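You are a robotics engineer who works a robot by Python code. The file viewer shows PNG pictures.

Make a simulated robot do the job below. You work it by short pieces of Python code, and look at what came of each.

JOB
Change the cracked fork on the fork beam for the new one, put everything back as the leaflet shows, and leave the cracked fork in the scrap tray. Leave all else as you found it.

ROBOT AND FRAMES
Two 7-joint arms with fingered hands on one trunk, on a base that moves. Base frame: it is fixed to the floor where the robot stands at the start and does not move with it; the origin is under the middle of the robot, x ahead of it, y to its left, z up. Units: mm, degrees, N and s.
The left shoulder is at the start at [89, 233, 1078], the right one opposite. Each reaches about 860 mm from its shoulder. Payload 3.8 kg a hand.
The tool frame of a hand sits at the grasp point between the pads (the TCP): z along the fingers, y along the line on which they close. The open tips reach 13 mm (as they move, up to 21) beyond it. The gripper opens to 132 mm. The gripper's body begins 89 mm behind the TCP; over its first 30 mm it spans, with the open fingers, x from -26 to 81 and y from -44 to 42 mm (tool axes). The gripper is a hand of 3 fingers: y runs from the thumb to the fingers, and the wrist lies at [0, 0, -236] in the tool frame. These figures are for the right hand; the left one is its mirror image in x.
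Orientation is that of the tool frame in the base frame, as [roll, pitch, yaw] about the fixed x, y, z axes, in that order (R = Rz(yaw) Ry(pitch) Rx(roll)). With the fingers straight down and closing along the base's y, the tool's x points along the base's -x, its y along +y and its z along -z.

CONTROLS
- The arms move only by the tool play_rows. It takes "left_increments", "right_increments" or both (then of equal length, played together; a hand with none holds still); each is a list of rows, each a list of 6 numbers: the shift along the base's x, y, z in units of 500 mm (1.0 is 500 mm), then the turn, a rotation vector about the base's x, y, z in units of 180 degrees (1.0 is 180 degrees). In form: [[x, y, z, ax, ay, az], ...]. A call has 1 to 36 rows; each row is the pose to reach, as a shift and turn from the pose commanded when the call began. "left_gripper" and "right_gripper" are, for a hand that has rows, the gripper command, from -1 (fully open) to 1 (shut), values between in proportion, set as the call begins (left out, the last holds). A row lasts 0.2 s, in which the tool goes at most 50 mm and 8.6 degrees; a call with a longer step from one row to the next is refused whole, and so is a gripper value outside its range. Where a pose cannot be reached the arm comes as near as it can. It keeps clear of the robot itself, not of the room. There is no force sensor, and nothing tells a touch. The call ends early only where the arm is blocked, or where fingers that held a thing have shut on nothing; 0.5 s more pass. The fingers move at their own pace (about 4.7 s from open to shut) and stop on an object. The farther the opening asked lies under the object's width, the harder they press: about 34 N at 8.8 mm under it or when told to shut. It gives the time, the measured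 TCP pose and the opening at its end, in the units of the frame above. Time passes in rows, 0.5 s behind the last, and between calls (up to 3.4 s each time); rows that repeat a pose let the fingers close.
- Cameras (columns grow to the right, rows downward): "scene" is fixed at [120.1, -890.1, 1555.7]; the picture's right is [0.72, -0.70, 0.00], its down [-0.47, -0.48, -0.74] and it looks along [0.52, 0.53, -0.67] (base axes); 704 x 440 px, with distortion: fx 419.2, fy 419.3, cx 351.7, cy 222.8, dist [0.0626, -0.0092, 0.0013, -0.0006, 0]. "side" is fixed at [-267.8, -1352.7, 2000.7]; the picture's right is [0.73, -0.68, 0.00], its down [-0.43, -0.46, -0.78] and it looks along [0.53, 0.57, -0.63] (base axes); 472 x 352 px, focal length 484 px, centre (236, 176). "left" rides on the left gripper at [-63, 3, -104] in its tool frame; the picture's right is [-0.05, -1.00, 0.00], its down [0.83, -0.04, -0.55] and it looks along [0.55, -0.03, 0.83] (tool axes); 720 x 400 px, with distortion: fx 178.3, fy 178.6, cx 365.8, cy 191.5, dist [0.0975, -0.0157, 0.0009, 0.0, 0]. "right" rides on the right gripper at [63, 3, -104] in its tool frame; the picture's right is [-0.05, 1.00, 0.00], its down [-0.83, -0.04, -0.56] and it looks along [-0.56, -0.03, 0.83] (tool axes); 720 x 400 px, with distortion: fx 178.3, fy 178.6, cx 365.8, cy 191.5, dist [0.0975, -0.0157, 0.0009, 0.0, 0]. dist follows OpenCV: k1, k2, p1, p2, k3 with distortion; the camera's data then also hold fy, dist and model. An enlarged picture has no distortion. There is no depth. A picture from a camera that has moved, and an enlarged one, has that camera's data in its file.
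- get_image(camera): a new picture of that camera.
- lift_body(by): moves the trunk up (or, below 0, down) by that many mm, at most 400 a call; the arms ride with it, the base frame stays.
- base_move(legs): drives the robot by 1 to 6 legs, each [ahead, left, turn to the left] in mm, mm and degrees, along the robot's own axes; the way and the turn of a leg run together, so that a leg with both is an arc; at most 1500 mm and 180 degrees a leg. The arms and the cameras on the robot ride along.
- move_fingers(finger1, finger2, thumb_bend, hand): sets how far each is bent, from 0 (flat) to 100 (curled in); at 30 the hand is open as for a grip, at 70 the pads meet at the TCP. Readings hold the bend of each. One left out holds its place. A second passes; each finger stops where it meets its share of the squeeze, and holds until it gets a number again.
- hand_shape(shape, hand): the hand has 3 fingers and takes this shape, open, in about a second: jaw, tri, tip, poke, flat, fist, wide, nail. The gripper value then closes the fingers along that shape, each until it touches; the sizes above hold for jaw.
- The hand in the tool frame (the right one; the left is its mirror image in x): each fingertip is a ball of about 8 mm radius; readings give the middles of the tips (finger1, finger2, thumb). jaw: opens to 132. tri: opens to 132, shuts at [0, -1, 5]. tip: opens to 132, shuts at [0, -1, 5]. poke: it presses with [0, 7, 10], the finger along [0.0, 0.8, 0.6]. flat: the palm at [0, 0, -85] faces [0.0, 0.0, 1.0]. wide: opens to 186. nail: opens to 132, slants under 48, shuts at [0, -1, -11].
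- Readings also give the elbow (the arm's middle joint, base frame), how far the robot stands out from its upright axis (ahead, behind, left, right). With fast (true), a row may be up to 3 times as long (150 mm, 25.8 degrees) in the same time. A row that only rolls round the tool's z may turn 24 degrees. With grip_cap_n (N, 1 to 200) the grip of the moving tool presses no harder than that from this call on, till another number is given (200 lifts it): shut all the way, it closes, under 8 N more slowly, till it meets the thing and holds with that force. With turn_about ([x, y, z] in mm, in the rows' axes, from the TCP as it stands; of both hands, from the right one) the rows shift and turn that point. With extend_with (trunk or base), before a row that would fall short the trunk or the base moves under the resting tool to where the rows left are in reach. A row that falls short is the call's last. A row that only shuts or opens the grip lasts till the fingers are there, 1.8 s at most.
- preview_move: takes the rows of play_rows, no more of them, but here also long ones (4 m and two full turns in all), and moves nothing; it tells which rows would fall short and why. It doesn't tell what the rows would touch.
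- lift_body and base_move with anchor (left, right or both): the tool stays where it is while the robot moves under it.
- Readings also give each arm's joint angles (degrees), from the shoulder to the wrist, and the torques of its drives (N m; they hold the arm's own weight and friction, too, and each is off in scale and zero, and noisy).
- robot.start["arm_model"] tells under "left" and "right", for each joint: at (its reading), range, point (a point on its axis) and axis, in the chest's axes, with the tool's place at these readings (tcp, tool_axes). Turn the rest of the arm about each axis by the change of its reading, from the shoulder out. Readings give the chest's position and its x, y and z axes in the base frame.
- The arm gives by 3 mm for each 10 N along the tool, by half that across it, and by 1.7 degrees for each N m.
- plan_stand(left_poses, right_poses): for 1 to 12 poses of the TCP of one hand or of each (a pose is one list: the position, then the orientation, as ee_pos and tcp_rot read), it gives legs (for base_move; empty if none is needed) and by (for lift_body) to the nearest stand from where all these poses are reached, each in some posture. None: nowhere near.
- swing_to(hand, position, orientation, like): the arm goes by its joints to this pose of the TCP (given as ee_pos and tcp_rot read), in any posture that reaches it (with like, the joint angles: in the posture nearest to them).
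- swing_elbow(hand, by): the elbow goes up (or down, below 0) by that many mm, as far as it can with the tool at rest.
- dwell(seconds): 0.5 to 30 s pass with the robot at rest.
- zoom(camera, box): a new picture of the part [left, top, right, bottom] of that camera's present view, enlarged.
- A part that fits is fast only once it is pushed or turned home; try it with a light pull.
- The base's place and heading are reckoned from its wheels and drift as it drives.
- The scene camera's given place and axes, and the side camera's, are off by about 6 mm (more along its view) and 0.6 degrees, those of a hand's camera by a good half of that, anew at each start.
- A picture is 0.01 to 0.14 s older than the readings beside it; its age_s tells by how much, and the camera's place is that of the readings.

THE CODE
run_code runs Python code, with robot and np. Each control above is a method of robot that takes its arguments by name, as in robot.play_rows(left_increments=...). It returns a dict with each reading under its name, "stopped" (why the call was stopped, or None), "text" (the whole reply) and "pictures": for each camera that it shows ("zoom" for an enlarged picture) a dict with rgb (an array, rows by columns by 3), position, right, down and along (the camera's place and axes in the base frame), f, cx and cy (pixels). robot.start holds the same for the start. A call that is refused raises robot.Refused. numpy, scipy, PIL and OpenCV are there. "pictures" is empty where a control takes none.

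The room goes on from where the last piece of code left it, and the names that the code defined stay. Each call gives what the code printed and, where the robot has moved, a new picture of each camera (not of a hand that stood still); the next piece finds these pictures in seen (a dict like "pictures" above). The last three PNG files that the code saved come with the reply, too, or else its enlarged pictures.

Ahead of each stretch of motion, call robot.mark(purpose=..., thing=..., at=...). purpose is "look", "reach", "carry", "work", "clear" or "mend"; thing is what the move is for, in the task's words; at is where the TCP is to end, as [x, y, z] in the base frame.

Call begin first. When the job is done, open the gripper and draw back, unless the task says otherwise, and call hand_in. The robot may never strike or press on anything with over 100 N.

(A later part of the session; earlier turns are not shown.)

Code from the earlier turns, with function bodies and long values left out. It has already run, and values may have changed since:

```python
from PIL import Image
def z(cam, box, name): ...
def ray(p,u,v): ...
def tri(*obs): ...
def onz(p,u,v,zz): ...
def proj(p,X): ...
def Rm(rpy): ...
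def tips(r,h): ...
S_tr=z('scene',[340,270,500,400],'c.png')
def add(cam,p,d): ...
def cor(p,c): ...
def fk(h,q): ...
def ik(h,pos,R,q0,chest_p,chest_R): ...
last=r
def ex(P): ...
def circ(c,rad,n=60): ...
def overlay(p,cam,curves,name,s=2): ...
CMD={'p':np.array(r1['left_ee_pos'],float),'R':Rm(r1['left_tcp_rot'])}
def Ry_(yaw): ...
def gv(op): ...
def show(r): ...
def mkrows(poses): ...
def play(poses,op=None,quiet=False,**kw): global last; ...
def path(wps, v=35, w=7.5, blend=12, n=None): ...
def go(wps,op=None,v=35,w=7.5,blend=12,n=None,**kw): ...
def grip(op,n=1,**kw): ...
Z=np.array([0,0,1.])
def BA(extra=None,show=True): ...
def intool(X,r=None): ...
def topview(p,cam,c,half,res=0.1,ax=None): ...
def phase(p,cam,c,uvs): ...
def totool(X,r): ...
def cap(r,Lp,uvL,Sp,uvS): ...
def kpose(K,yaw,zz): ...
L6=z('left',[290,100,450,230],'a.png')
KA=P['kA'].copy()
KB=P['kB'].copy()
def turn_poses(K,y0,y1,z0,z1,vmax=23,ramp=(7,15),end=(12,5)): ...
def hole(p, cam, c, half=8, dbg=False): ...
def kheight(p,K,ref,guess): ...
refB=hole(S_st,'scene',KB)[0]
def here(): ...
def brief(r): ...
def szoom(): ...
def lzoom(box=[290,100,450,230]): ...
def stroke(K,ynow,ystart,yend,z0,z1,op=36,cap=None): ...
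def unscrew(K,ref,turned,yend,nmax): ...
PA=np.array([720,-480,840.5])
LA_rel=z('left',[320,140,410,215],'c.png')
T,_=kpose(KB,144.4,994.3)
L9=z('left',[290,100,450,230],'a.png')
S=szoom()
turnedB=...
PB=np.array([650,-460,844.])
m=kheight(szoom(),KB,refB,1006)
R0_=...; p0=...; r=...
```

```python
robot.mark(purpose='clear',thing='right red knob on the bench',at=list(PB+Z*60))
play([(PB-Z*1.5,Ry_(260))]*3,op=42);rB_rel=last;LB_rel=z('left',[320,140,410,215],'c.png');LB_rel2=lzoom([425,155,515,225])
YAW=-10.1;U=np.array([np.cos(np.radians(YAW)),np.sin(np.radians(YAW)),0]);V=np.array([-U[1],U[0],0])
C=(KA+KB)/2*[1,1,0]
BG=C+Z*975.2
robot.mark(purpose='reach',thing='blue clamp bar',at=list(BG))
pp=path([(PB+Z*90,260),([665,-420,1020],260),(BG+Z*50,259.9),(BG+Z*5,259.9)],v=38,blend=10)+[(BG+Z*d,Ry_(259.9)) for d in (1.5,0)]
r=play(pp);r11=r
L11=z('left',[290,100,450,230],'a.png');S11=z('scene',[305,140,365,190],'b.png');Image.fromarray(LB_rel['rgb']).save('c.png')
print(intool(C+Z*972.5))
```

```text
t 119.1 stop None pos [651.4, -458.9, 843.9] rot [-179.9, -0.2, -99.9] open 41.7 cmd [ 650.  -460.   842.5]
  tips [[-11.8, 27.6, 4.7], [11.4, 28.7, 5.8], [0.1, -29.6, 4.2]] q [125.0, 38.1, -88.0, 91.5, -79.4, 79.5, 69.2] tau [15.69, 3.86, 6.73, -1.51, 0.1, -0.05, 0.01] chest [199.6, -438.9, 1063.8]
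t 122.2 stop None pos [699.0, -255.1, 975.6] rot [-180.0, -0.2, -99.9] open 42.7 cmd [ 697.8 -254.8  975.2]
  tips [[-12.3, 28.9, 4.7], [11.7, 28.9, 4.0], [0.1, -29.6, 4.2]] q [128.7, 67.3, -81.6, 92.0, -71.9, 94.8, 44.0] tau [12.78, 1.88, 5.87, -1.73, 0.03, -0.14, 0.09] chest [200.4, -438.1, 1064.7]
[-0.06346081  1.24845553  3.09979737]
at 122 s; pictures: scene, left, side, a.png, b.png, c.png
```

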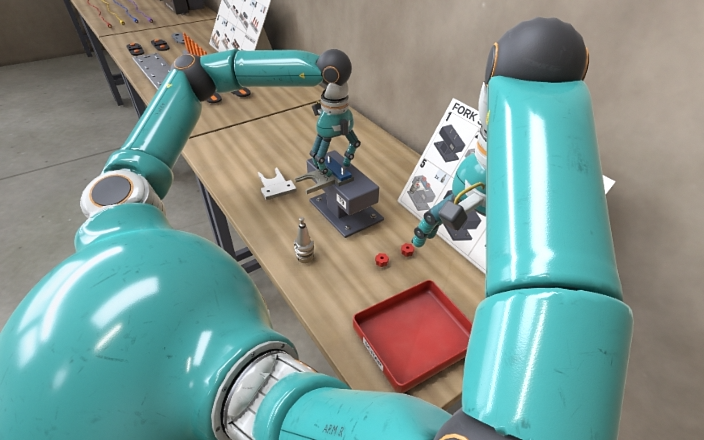

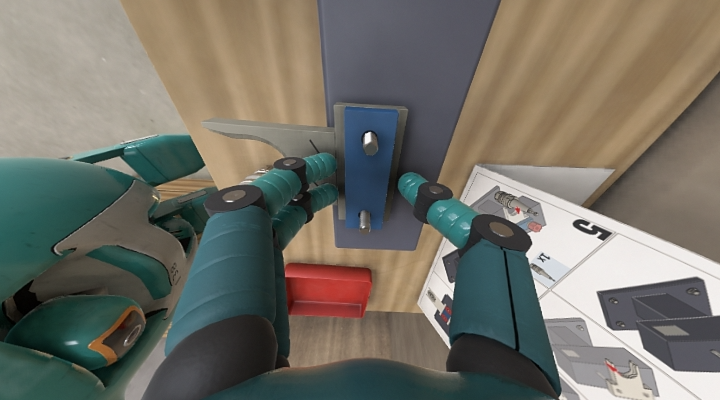

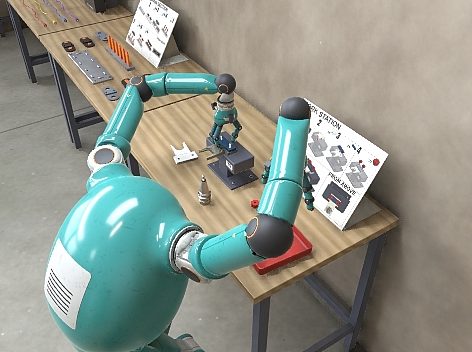

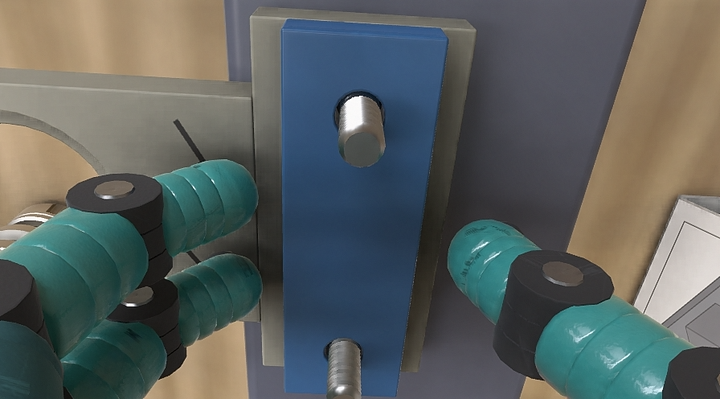

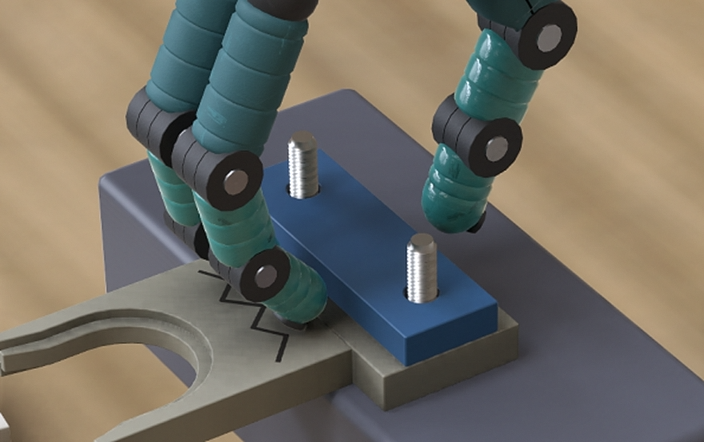

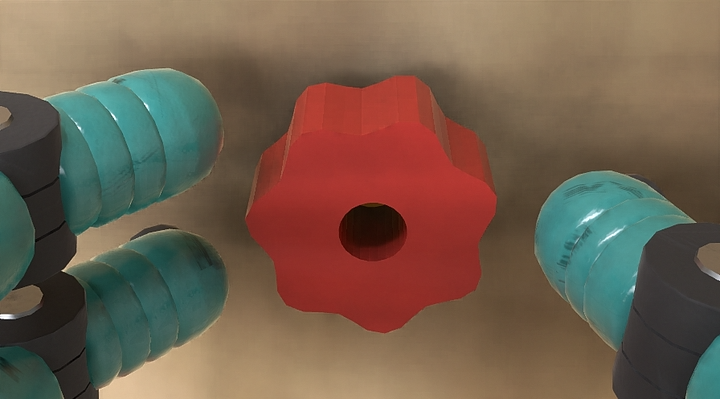

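```python
L11w=lzoom([290,95,450,245])
r=play([(BG+[-0.8,0,-0.3],Ry_(259.9))]*5,op=0,grip_cap_n=16);r12=r
L12=z('left',[290,95,450,245],'a.png');S12=z('scene',[305,140,365,190],'b.png')
```

```text
t 124.4 stop None pos [696.3, -253.9, 975.4] rot [-180.0, -0.2, -99.9] open 28.0 cmd [ 697.  -254.8  974.9]
  tips [[-11.9, 20.3, 4.9], [11.8, 20.5, 5.2], [-0.1, -22.6, 3.1]] q [128.6, 67.5, -81.6, 92.4, -71.9, 94.8, 44.1] tau [13.65, 2.36, 6.12, -1.87, 0.07, -0.04, 0.05] chest [200.5, -438.0, 1064.6]
at 124 s; pictures: scene, left, side, a.png, b.png
```

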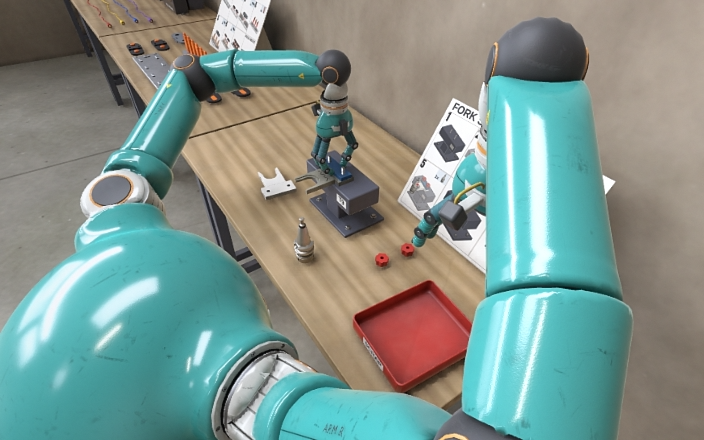

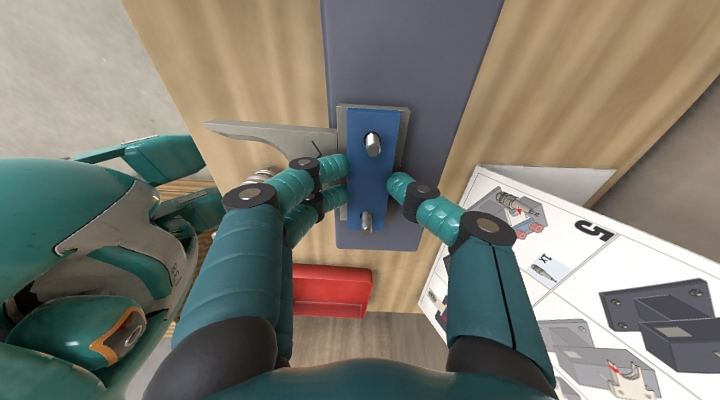

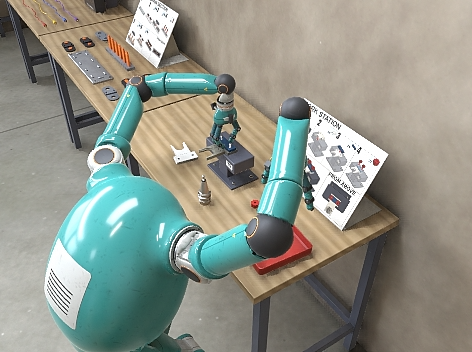

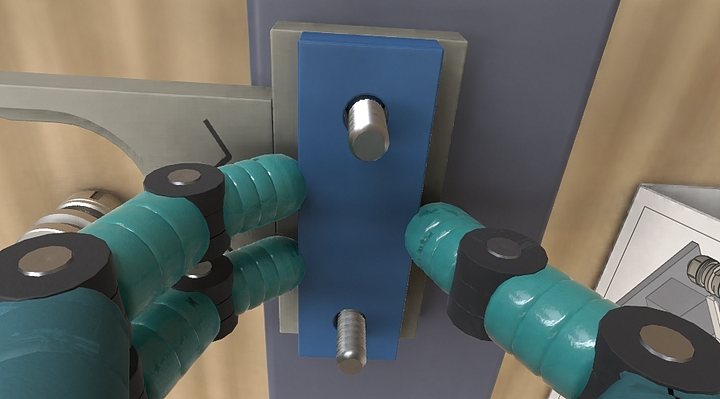

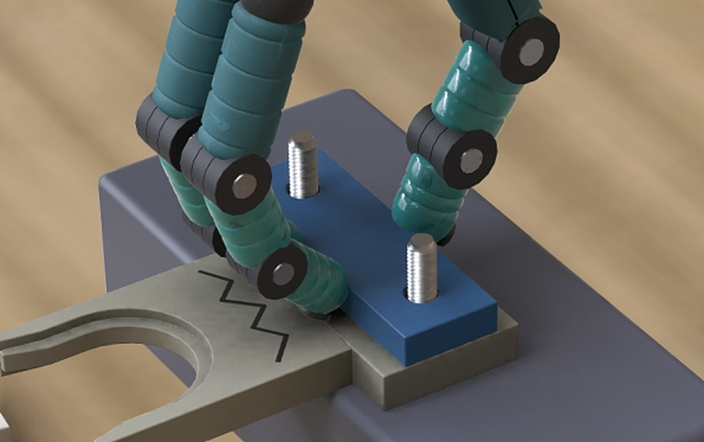

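```python
PBAR=np.array([560,-450,834.])
robot.mark(purpose='carry',thing='blue clamp bar to the bench',at=list(PBAR))
r=play([(BG+[-0.3,0,d],Ry_(259.9)) for d in (2,6,11,17,24,30)]);r13=r
L13=z('left',[290,95,450,245],'a.png');S13=z('scene',[305,130,375,190],'b.png')
```

```text
time: 125.7
left_ee_pos: [698.3, -253.8, 999.6]
left_tcp_rot: [-180.0, -0.2, -99.9]
left_opening: 11.7
left_shape: jaw
left_bend: [71.0, 71.0, 68.0]
left_fingertips: [[-11.6, 8.3, 3.4], [11.6, 7.6, 2.8], [0.0, -7.1, -0.2]]
left_joint angles: [130.6, 67.1, -80.5, 90.1, -70.7, 97.7, 43.2]
left_joint torques: [14.28, 2.59, 6.55, -2.41, 0.12, 0.06, -0.01]
left_elbow: [500.5, -37.2, 1187.5]
right_ee_pos: [469.5, -746.2, 1182.4]
right_tcp_rot: [179.9, 0.2, 179.7]
right_opening: 132.0
right_shape: jaw
right_bend: [30.0, 30.0, 30.0]
right_fingertips: [[12.5, 74.2, 5.4], [-12.3, 73.8, 5.4], [-0.5, -74.1, 3.2]]
right_joint angles: [44.0, 138.6, 21.4, 100.7, -33.6, 109.5, 126.6]
right_joint torques: [3.89, 5.76, 4.07, -4.34, 0.08, -0.07, 0.05]
right_elbow: [240.3, -893.8, 1296.0]
left joints allow a turn about the tool's z of: [220.0, -130.0]
trunk travel left (down, up): [-365.0, 116.0]
robot x, y, heading: [156.1, -439.1, -0.7]
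stands out: [599.0, 280.0, 476.0, 536.0]
chest position: [200.6, -438.1, 1064.6]
chest axes: [[0.8852, -0.0046, -0.4651], [0.0052, 1.0, 0.0001], [0.4651, -0.0025, 0.8853]]
stopped in row 6 (left hand): the held thing left the tool; the commanded pose is now the measured one
t 125.7 stop stopped in row 6 (left hand): the held thing left the tool; the commanded pose is now the measured one pos [698.3, -253.8, 999.6] rot [-180.0, -0.2, -99.9] open 11.7 cmd [ 698.3 -253.8  999.6]
  tips [[-11.6, 8.3, 3.4], [11.6, 7.6, 2.8], [0.0, -7.1, -0.2]] q [130.6, 67.1, -80.5, 90.1, -70.7, 97.7, 43.2] tau [14.28, 2.59, 6.55, -2.41, 0.12, 0.06, -0.01] chest [200.6, -438.1, 1064.6]
at 126 s; pictures: scene, left, side, a.png, b.png
```

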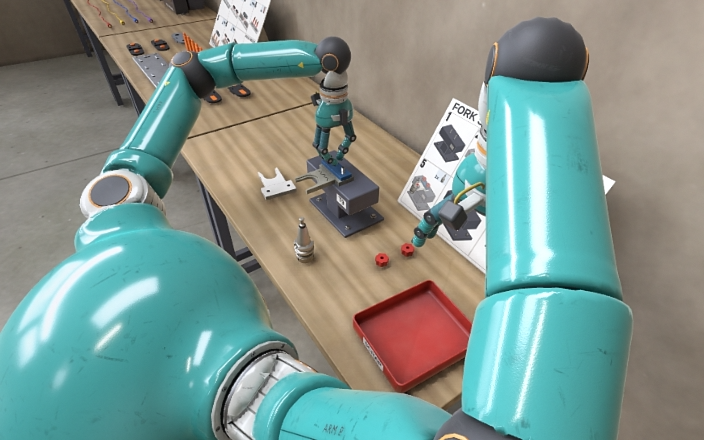

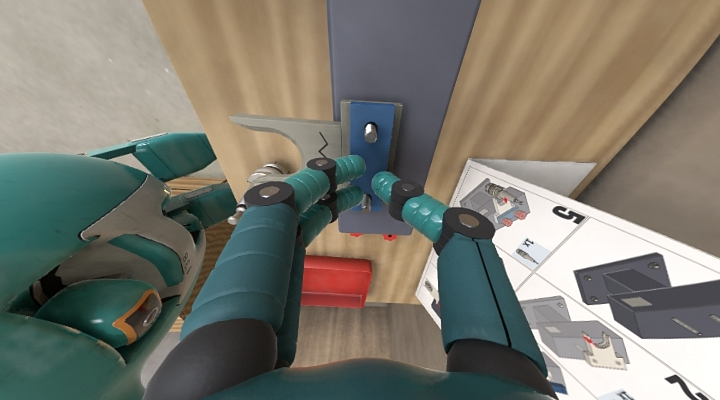

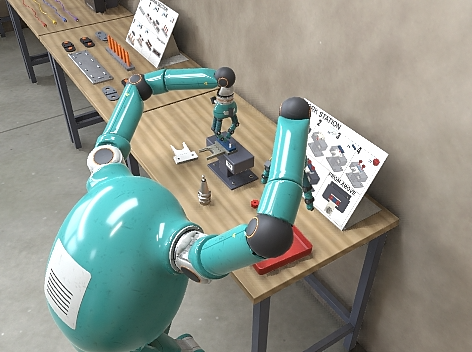

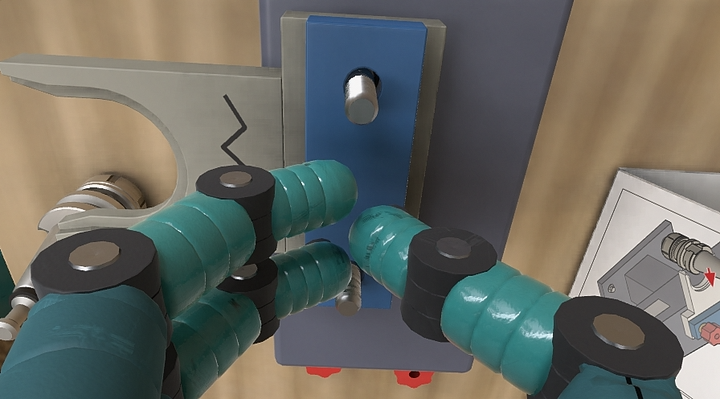

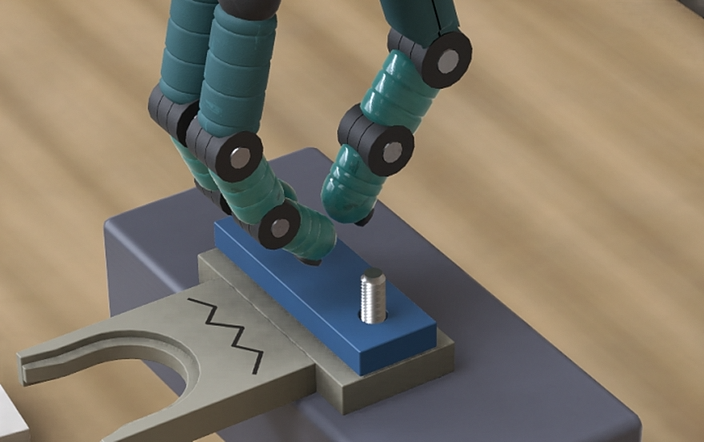

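```python
AX=np.c_[U,V,Z]
def sta(X): return ((np.array(X)-C)@AX).round(1)
Lw=lzoom([230,0,500,260])
def grid(im,half,res,step=10):
    im=im.copy();n=im.shape[0]
    for k in np.arange(-(half//step)*step,half+1,step):
        x=int(round(n/2+k/res));col=(255,255,0) if k==0 else (0,255,0)
        if 0<=x<n: im[::4,x]=col;im[x,::4]=col
    return im
Image.fromarray(np.hstack([grid(topview(Lw,'left',C+Z*951.2,100,0.25,AX),100,.25),grid(topview(L6,'left',C+Z*951.2,100,0.25,AX),100,.25)])).save('a.png')
Image.fromarray(np.hstack([grid(topview(L11w,'left',C+Z*972.5,50,0.125,AX),50,.125),grid(topview(L13,'left',C+Z*972.5,50,0.125,AX),50,.125)])).save('b.png')
print(tri((cor(L11w,'left'),0,0),(cor(S11,'scene'),302,139))[0]*0, tri((cor(L12,'left'),370,144),(cor(S12,'scene'),302,138)),tri((cor(L12,'left'),351,366),(cor(S12,'scene'),422,240)))
```

```text
[ 0. -0.  0.] (array([ 703.2, -224.5,  989.1]), [0.3, 0.3]) (array([ 692.5, -284. ,  989.2]), [0.5, 0.5])
at 126 s; pictures: a.png, b.png
```

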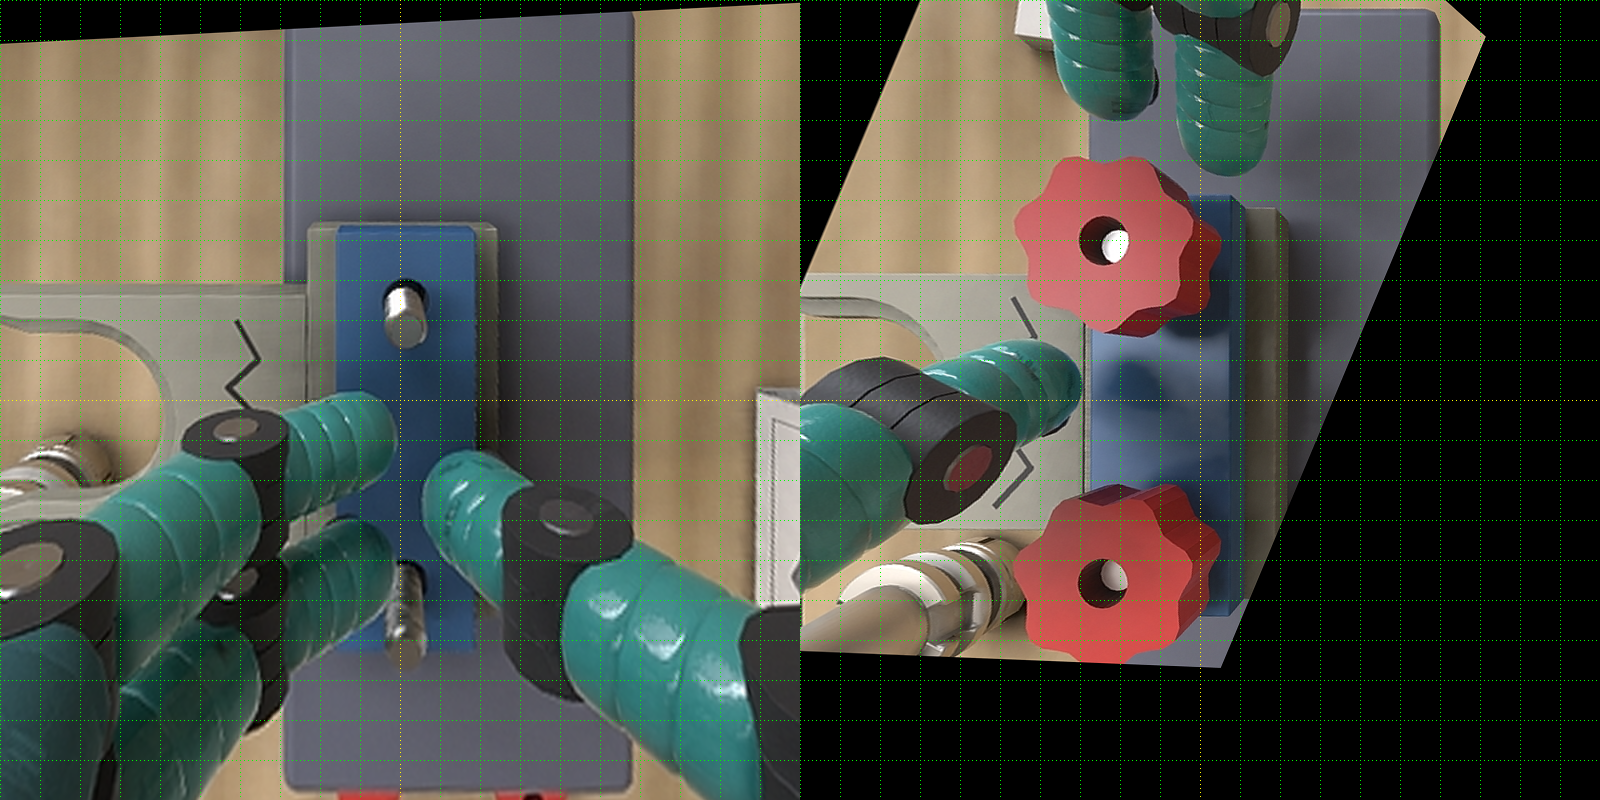

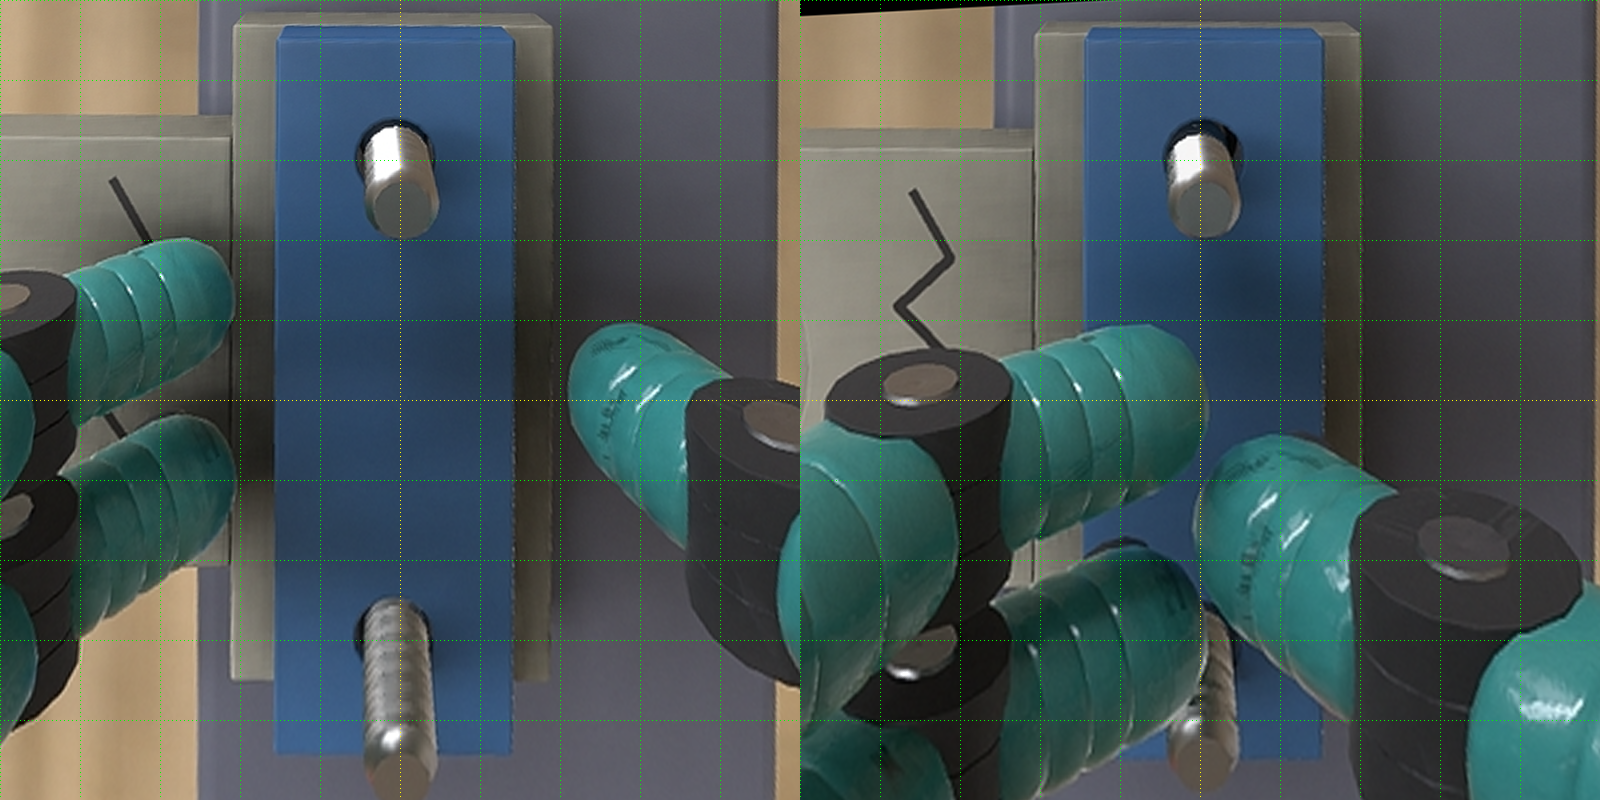

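```python
def Rt(yaw,d=-0.8): return Rm([180+d,0,yaw])
BG2=C+U*0.3+Z*972.8
robot.mark(purpose='mend',thing='blue clamp bar, gripped by its ends',at=list(BG2))
p0,R0_=here()
pp=[(p0+Z*7,R0_)];CMD['p']=pp[0][0]
pp+=path([(C+Z*1016,Rt(280)),(C+Z*1014,Rt(349.9))],v=30,w=7.5,blend=4);CMD['p']=p0
pp+=[(BG2+Z*d,Rt(349.9)) for d in (36,27,17,9,3,0)]
print(len(pp))
r=play(pp,op=102,grip_cap_n=25);r14=r
L14=z('left',[270,100,470,230],'a.png');S14=z('scene',[305,140,365,190],'b.png');print(sta(r['left_ee_pos']))
```

```text
21
t 130.6 stop None pos [698.8, -255.2, 974.0] rot [179.7, 0.1, -10.3] open 98.5 cmd [ 698.1 -254.9  972.8]
  tips [[-12.1, 59.2, 5.5], [11.4, 59.5, 4.3], [0.7, -59.9, 3.3]] q [133.7, 67.5, -89.8, 92.0, -68.5, 90.7, 132.0] tau [13.7, 2.25, 6.39, -2.32, 0.11, -0.12, 0.06] chest [200.5, -438.0, 1064.9]
[  1.1  -0.2 974. ]
at 131 s; pictures: scene, left, side, a.png, b.png
```

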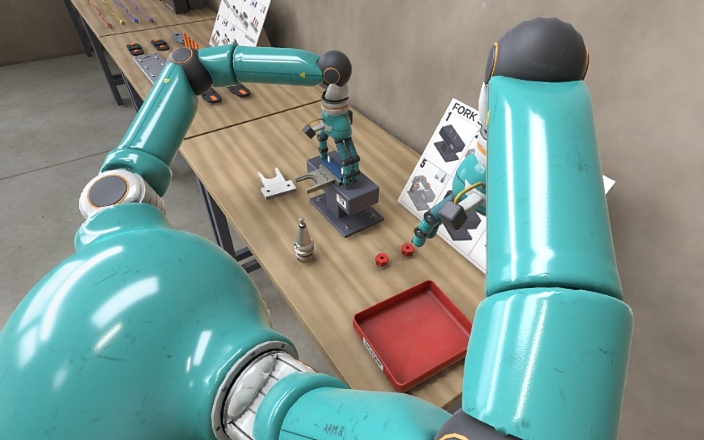

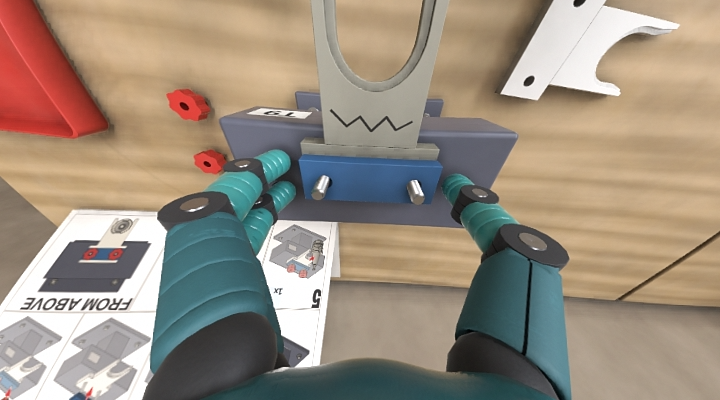

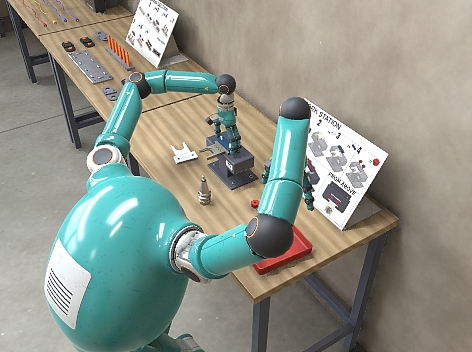

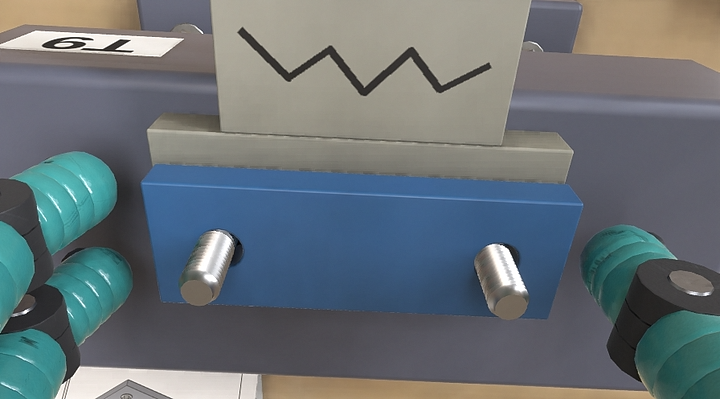

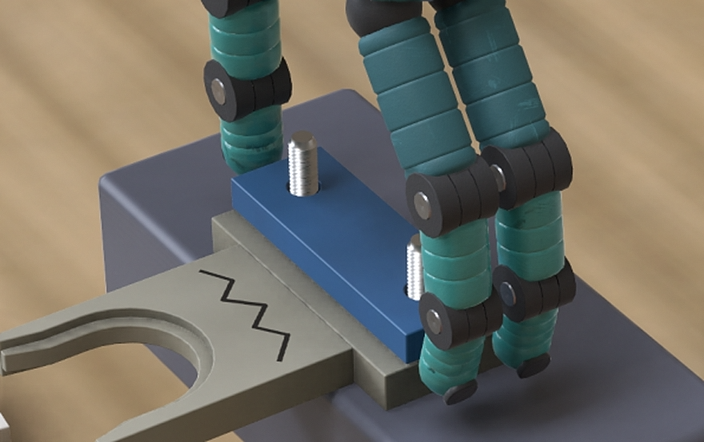

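```python
q=cor(L14,'left');cs=np.array([onz(q,*uv,972.5) for uv in [(142,182),(583,204),(549,319),(160,302)]]);print([sta(c) for c in cs],sta(cs.mean(0)))
print([sta(onz(q,*uv,989.2)) for uv in [(196,293),(511,307)]])
L14f=lzoom([290,0,460,165]);L14n=lzoom([490,0,690,110])
BG2=C-U*0.3+Z*971.6
r=play([(BG2,Rt(349.9))]*5,op=0);r15=r
L15=z('left',[270,100,470,230],'a.png');S15=z('scene',[305,140,365,190],'b.png');print(sta(r['left_ee_pos']),[sta(t) for t in tips(r,'left')])
```

```text
[array([-14.5, -44.5, 972.5]), array([-14.1,  45.3, 972.5]), array([ 15.6,  45.6, 972.5]), array([ 15.5, -45.1, 972.5])] [  0.6   0.4 972.5]
[array([  0.5, -31.2, 989.2]), array([  0.6,  29.6, 989.2])]
t 132.1 stop None pos [699.7, -255.2, 972.5] rot [179.7, 0.1, -10.3] open 82.6 cmd [ 697.5 -254.8  971.6]
  tips [[-12.1, 48.4, 5.3], [11.7, 48.8, 4.7], [0.3, -51.6, 4.0]] q [133.6, 67.5, -89.8, 92.1, -68.6, 90.5, 132.1] tau [14.36, 2.67, 6.2, -2.7, -0.14, 0.22, 0.04] chest [200.5, -438.1, 1064.9]
[  2.   -0.  972.5] [array([-10.3, -48.4, 967.5]), array([ 13.5, -48.9, 968. ]), array([  2.4,  51.6, 968.2])]
at 132 s; pictures: scene, left, side, a.png, b.png
```

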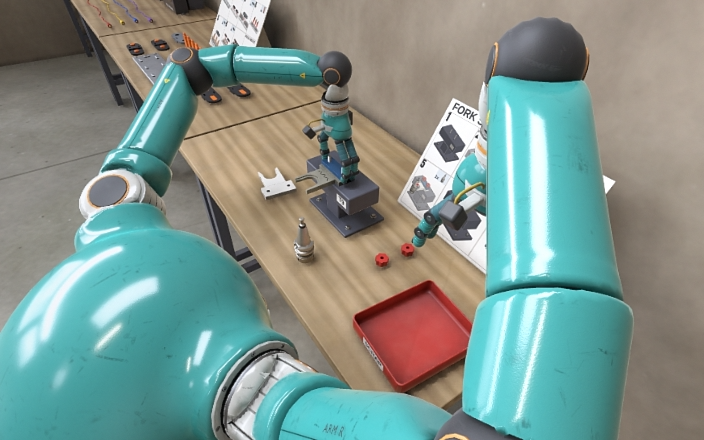

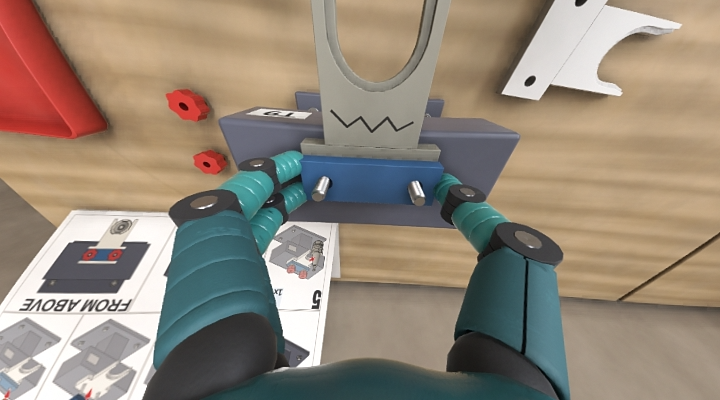

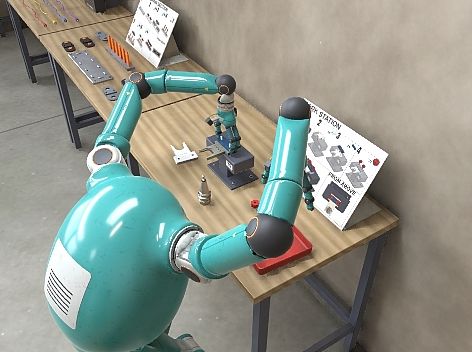

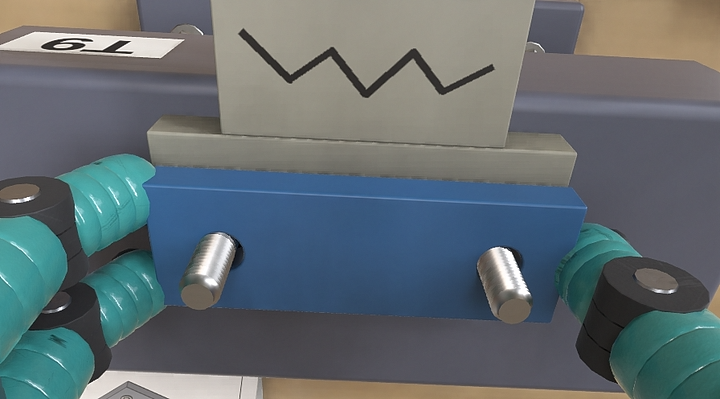

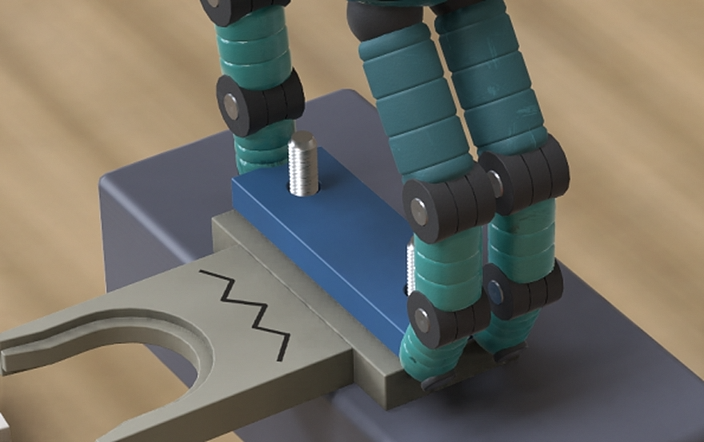

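```python
PBAR=C+U*16+V*73+Z*960.5
robot.mark(purpose='carry',thing='blue clamp bar to the free end of the beam',at=list(PBAR))
r=play([(BG2+U*0.5+Z*d,Rt(349.9)) for d in (2,5,9,14,20,26,30)]);r16=r
L16=z('left',[270,100,470,230],'a.png');S16=z('scene',[305,130,375,190],'b.png');print(sta(r['left_ee_pos']))
```

```text
t 133.8 stop None pos [697.8, -254.9, 1002.5] rot [179.7, 0.1, -10.3] open 80.9 cmd [ 698.  -254.9 1001.6]
  tips [[-11.8, 47.9, 4.6], [11.9, 47.9, 5.2], [0.3, -51.6, 4.0]] q [135.9, 67.4, -88.5, 90.1, -67.0, 94.1, 131.4] tau [14.87, 2.01, 6.85, -2.86, 0.14, -0.03, 0.01] chest [200.5, -437.9, 1064.9]
[   0.    -0.1 1002.5]
at 134 s; pictures: scene, left, side, a.png, b.png
```

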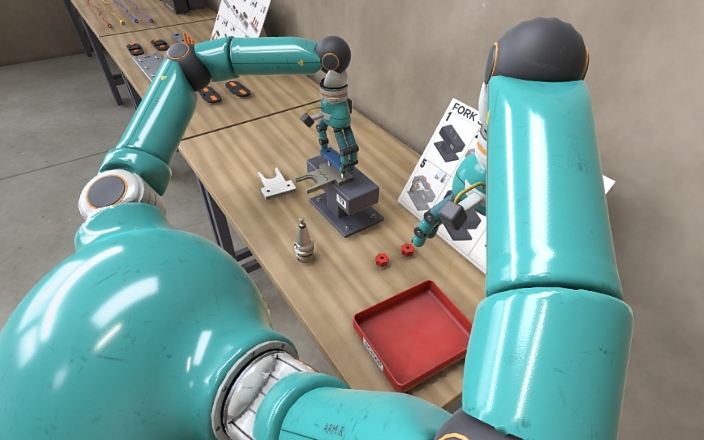

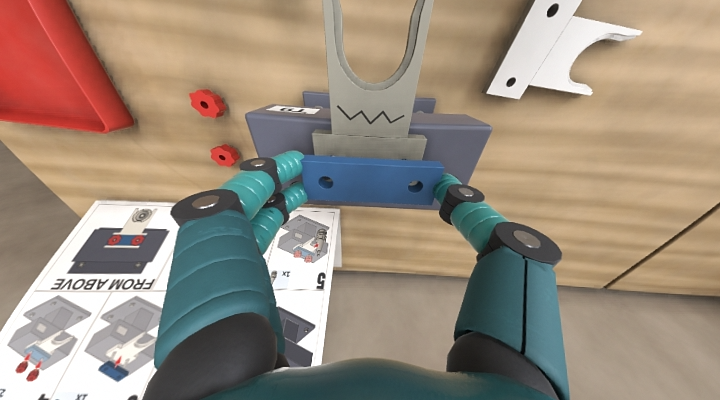

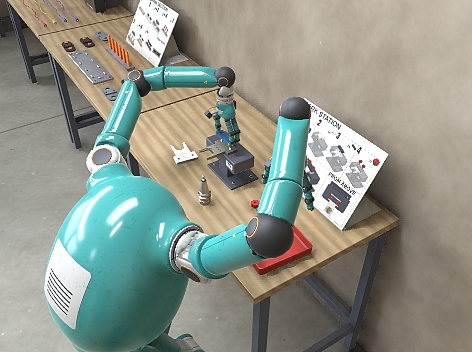

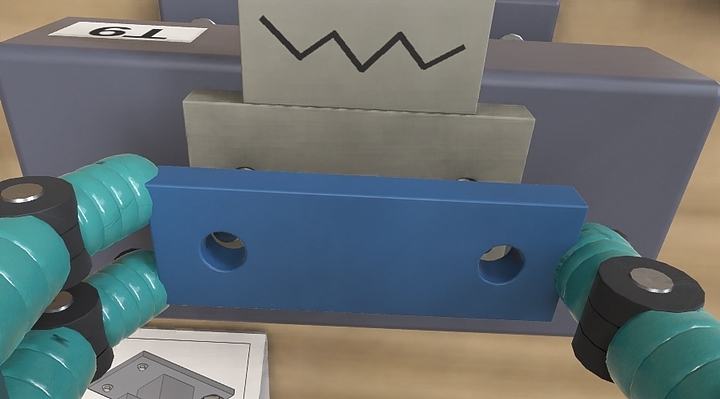

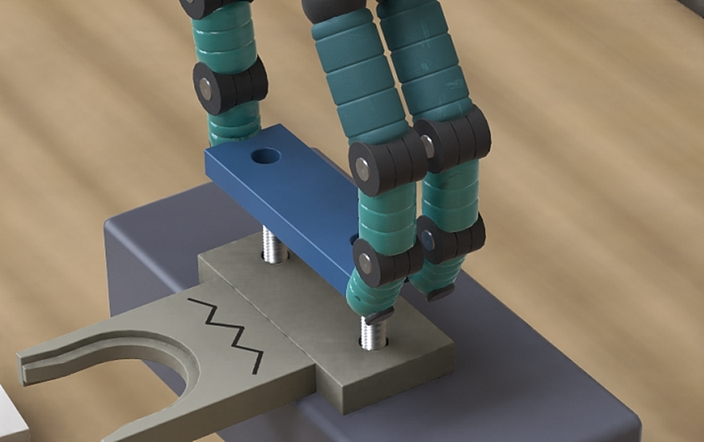

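```python
PBAR=C+U*15+V*73+Z*960.0
pp=path([(C+Z*1015+V*3,Rt(345)),(PBAR+Z*48,Rt(268)),(PBAR+Z*25,Rt(259.9)),(PBAR+Z*5,Rt(259.9))],v=25,w=7.5,blend=4)+[(PBAR+Z*d,Rt(259.9)) for d in (1.5,0)]
r=play(pp);r17=r
L17=z('left',[270,100,470,230],'a.png');S17=z('scene',[295,130,365,190],'b.png');print(sta(r['left_ee_pos']))
```

```text
t 137.2 stop None pos [725.3, -185.4, 962.0] rot [179.4, 0.1, -100.0] open 80.9 cmd [ 725.3 -185.6  960. ]
  tips [[-11.8, 47.9, 4.6], [11.9, 47.9, 5.2], [0.3, -51.6, 4.0]] q [125.7, 71.6, -83.2, 85.4, -73.9, 95.0, 32.0] tau [13.58, 2.94, 6.62, -2.24, 0.02, -0.11, -0.02] chest [200.5, -436.7, 1064.2]
[ 14.9  73.2 962. ]
at 137 s; pictures: scene, left, side, a.png, b.png
```

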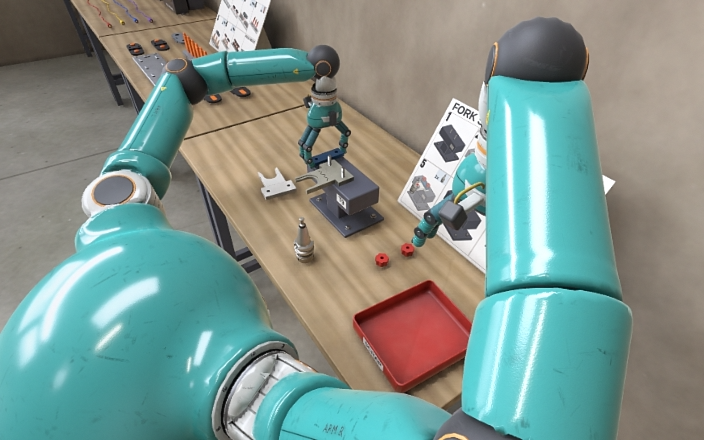

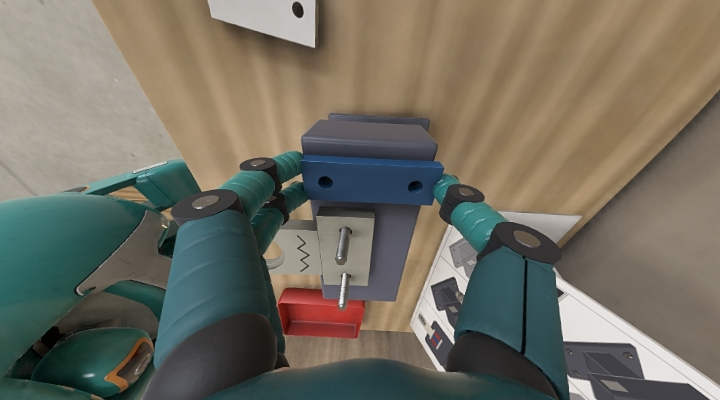

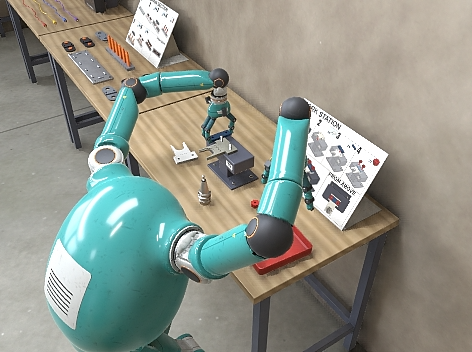

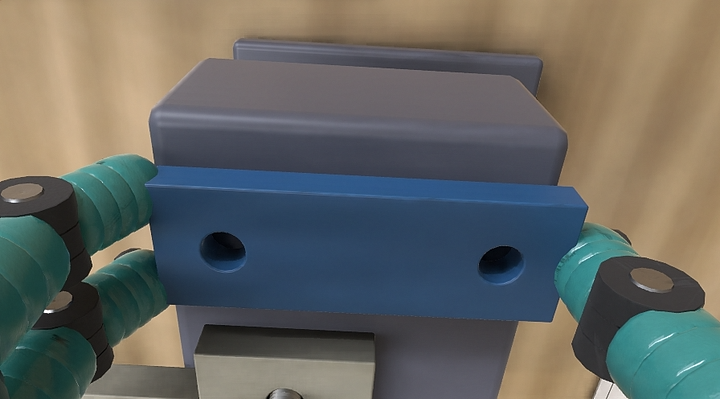

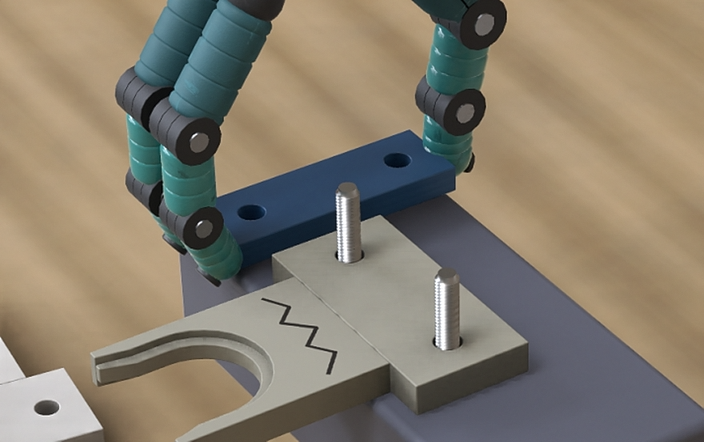

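```python
L17s=lzoom([300,200,400,320])
robot.mark(purpose='clear',thing='blue clamp bar on the beam',at=list(PBAR+Z*35))
r=play([here()]+[(PBAR+Z*d,Rt(259.9)) for d in (5,18,35)],op=100);r18=r
L18=z('left',[290,110,450,200],'c.png');L18s=lzoom([310,165,400,250])
FG=C-U*46+Z*961.3
robot.mark(purpose='reach',thing='cracked fork',at=list(FG))
r=go([(PBAR+Z*52-V*10-U*8,Rt(272)),(FG+Z*45,Rt(345)),(FG+Z*20,Rt(349.9)),(FG,Rt(349.9))],v=25,w=7.8,blend=4,op=74);r19=r
L19=z('left',[290,110,450,260],'a.png');S19=z('scene',[290,140,360,200],'b.png');print(sta(r['left_ee_pos']))
```

```text
t 139.3 stop None pos [726.0, -185.1, 995.6] rot [179.4, 0.1, -100.0] open 100.7 cmd [ 725.3 -185.6  995. ]
  tips [[-11.8, 58.2, 6.4], [11.5, 58.7, 5.6], [0.9, -58.7, 3.8]] q [128.6, 70.9, -81.8, 82.1, -72.8, 99.4, 30.8] tau [13.75, 1.76, 6.04, -2.0, -0.02, -0.06, 0.01] chest [200.6, -436.8, 1064.1]
t 142.5 stop None pos [653.1, -246.5, 963.0] rot [179.3, -0.4, -10.3] open 73.0 cmd [ 652.5 -246.8  961.3]
  tips [[-11.2, 44.5, 5.1], [12.1, 43.9, 4.6], [-0.5, -45.1, 4.4]] q [134.0, 74.2, -89.9, 104.8, -68.4, 88.0, 137.8] tau [10.44, 0.91, 5.33, -1.62, 0.12, -0.02, 0.01] chest [198.9, -439.6, 1064.4]
[-45.4   0.4 963. ]
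at 142 s; pictures: scene, left, side, c.png, a.png, b.png
```

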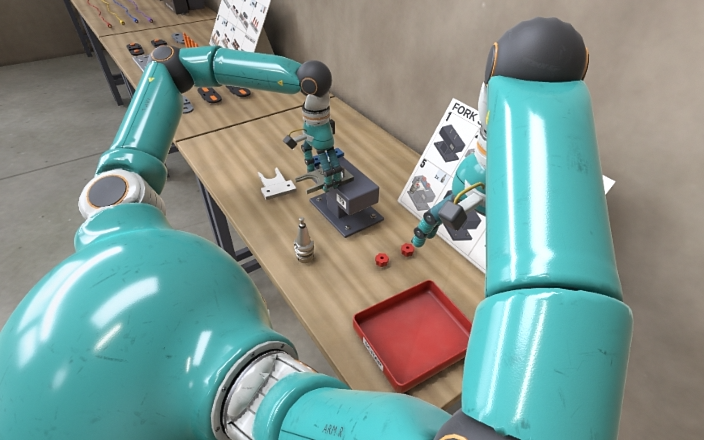

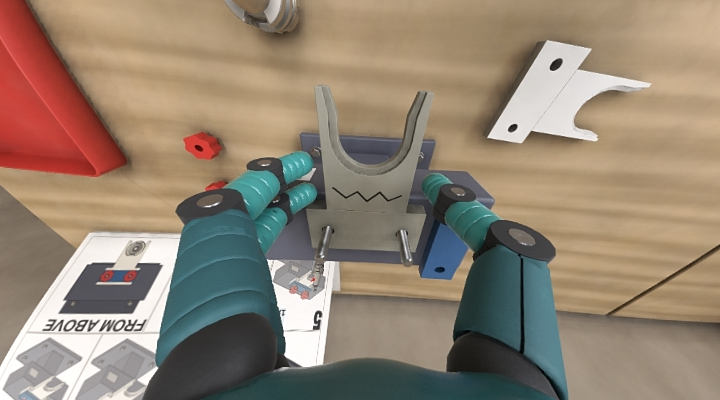

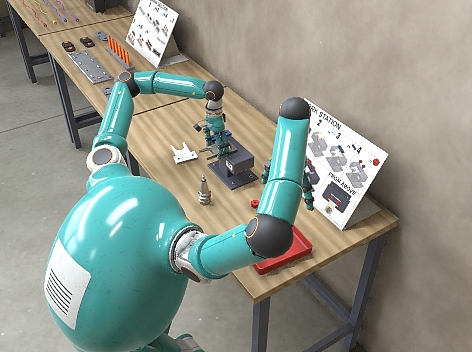

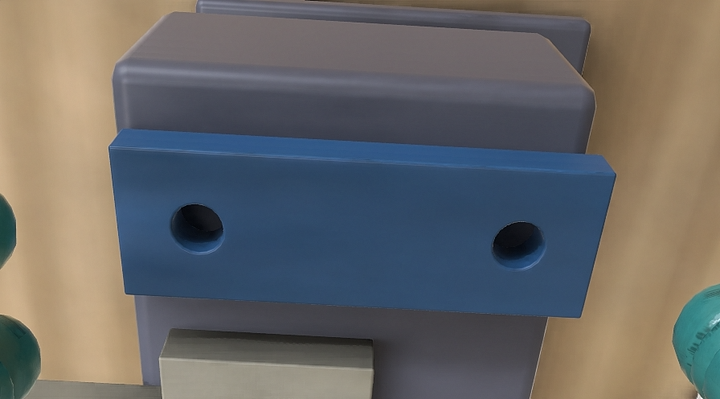

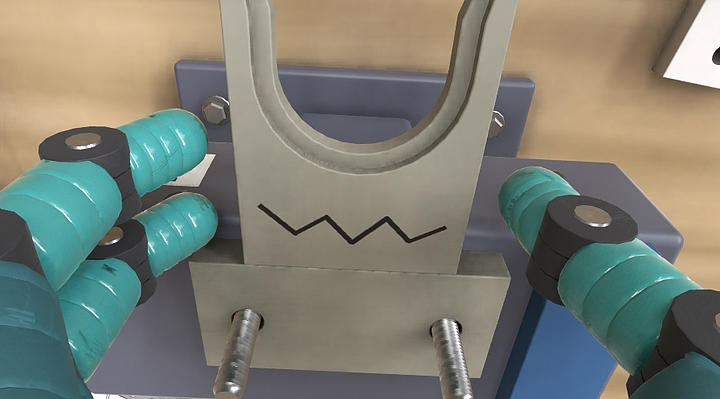

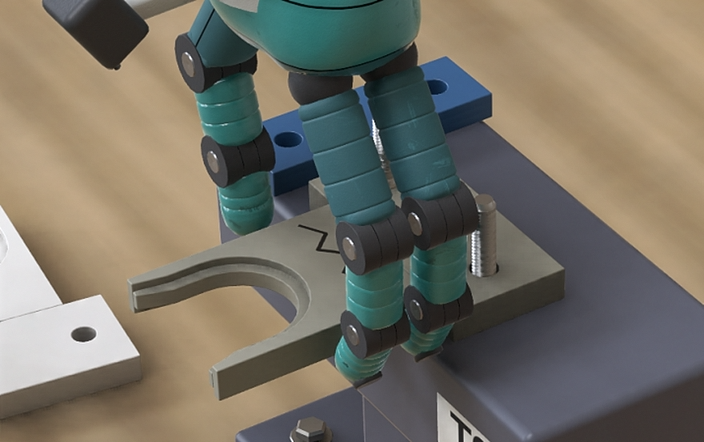

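```python
L19n=lzoom([480,30,660,150])
r=play([here()]*4,op=0);r20=r
L20=z('left',[290,130,450,280],'c.png');L20w=lzoom([290,70,450,280]);print(sta(r['left_ee_pos']))
TRAY=np.mean([onz(cor(S_tr,'scene'),*uv,850) for uv in [(120,158),(388,32),(572,232),(284,398)]],axis=0);print(TRAY,[onz(cor(S_tr,'scene'),*uv,850).round() for uv in [(120,158),(388,32),(572,232),(284,398)]])
robot.mark(purpose='carry',thing='cracked fork to the scrap tray',at=list(TRAY))
r=play([(FG+Z*d,Rt(349.9)) for d in (2,6,11,17,24,31,38,45,52)]);r21=r
L21=z('left',[290,130,450,280],'a.png');S21=z('scene',[290,125,370,200],'b.png');print(sta(r['left_ee_pos']))
```

```text
t 144.8 stop None pos [652.8, -246.4, 962.8] rot [179.0, -0.3, -10.1] open 51.8 cmd [ 652.5 -246.8  961.3]
  tips [[-11.3, 32.8, 5.2], [12.4, 36.9, 3.4], [0.5, -33.0, 4.7]] q [133.9, 74.4, -89.8, 104.8, -68.2, 87.9, 137.9] tau [10.9, 0.38, 5.13, -1.82, 0.05, 0.14, -0.04] chest [199.2, -439.6, 1064.3]
[-45.8   0.4 962.8]
[ 557.07992239 -637.6702126   850.        ] [array([ 483., -531.,  850.]), array([ 674., -581.,  850.]), array([ 631., -744.,  850.]), array([ 440., -695.,  850.])]
t 147.1 stop None pos [652.2, -245.7, 1012.2] rot [179.4, 0.3, -10.3] open 51.5 cmd [ 652.5 -246.8 1013.3]
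  tips [[-11.3, 32.8, 5.2], [12.7, 37.6, 5.2], [0.5, -33.0, 4.7]] q [138.0, 73.5, -87.2, 100.4, -64.8, 94.8, 136.6] tau [13.41, 0.87, 6.66, -2.98, 0.18, 0.03, 0.0] chest [199.4, -439.5, 1064.3]
[ -46.5    1.  1012.2]
at 147 s; pictures: scene, left, side, c.png, a.png, b.png
```

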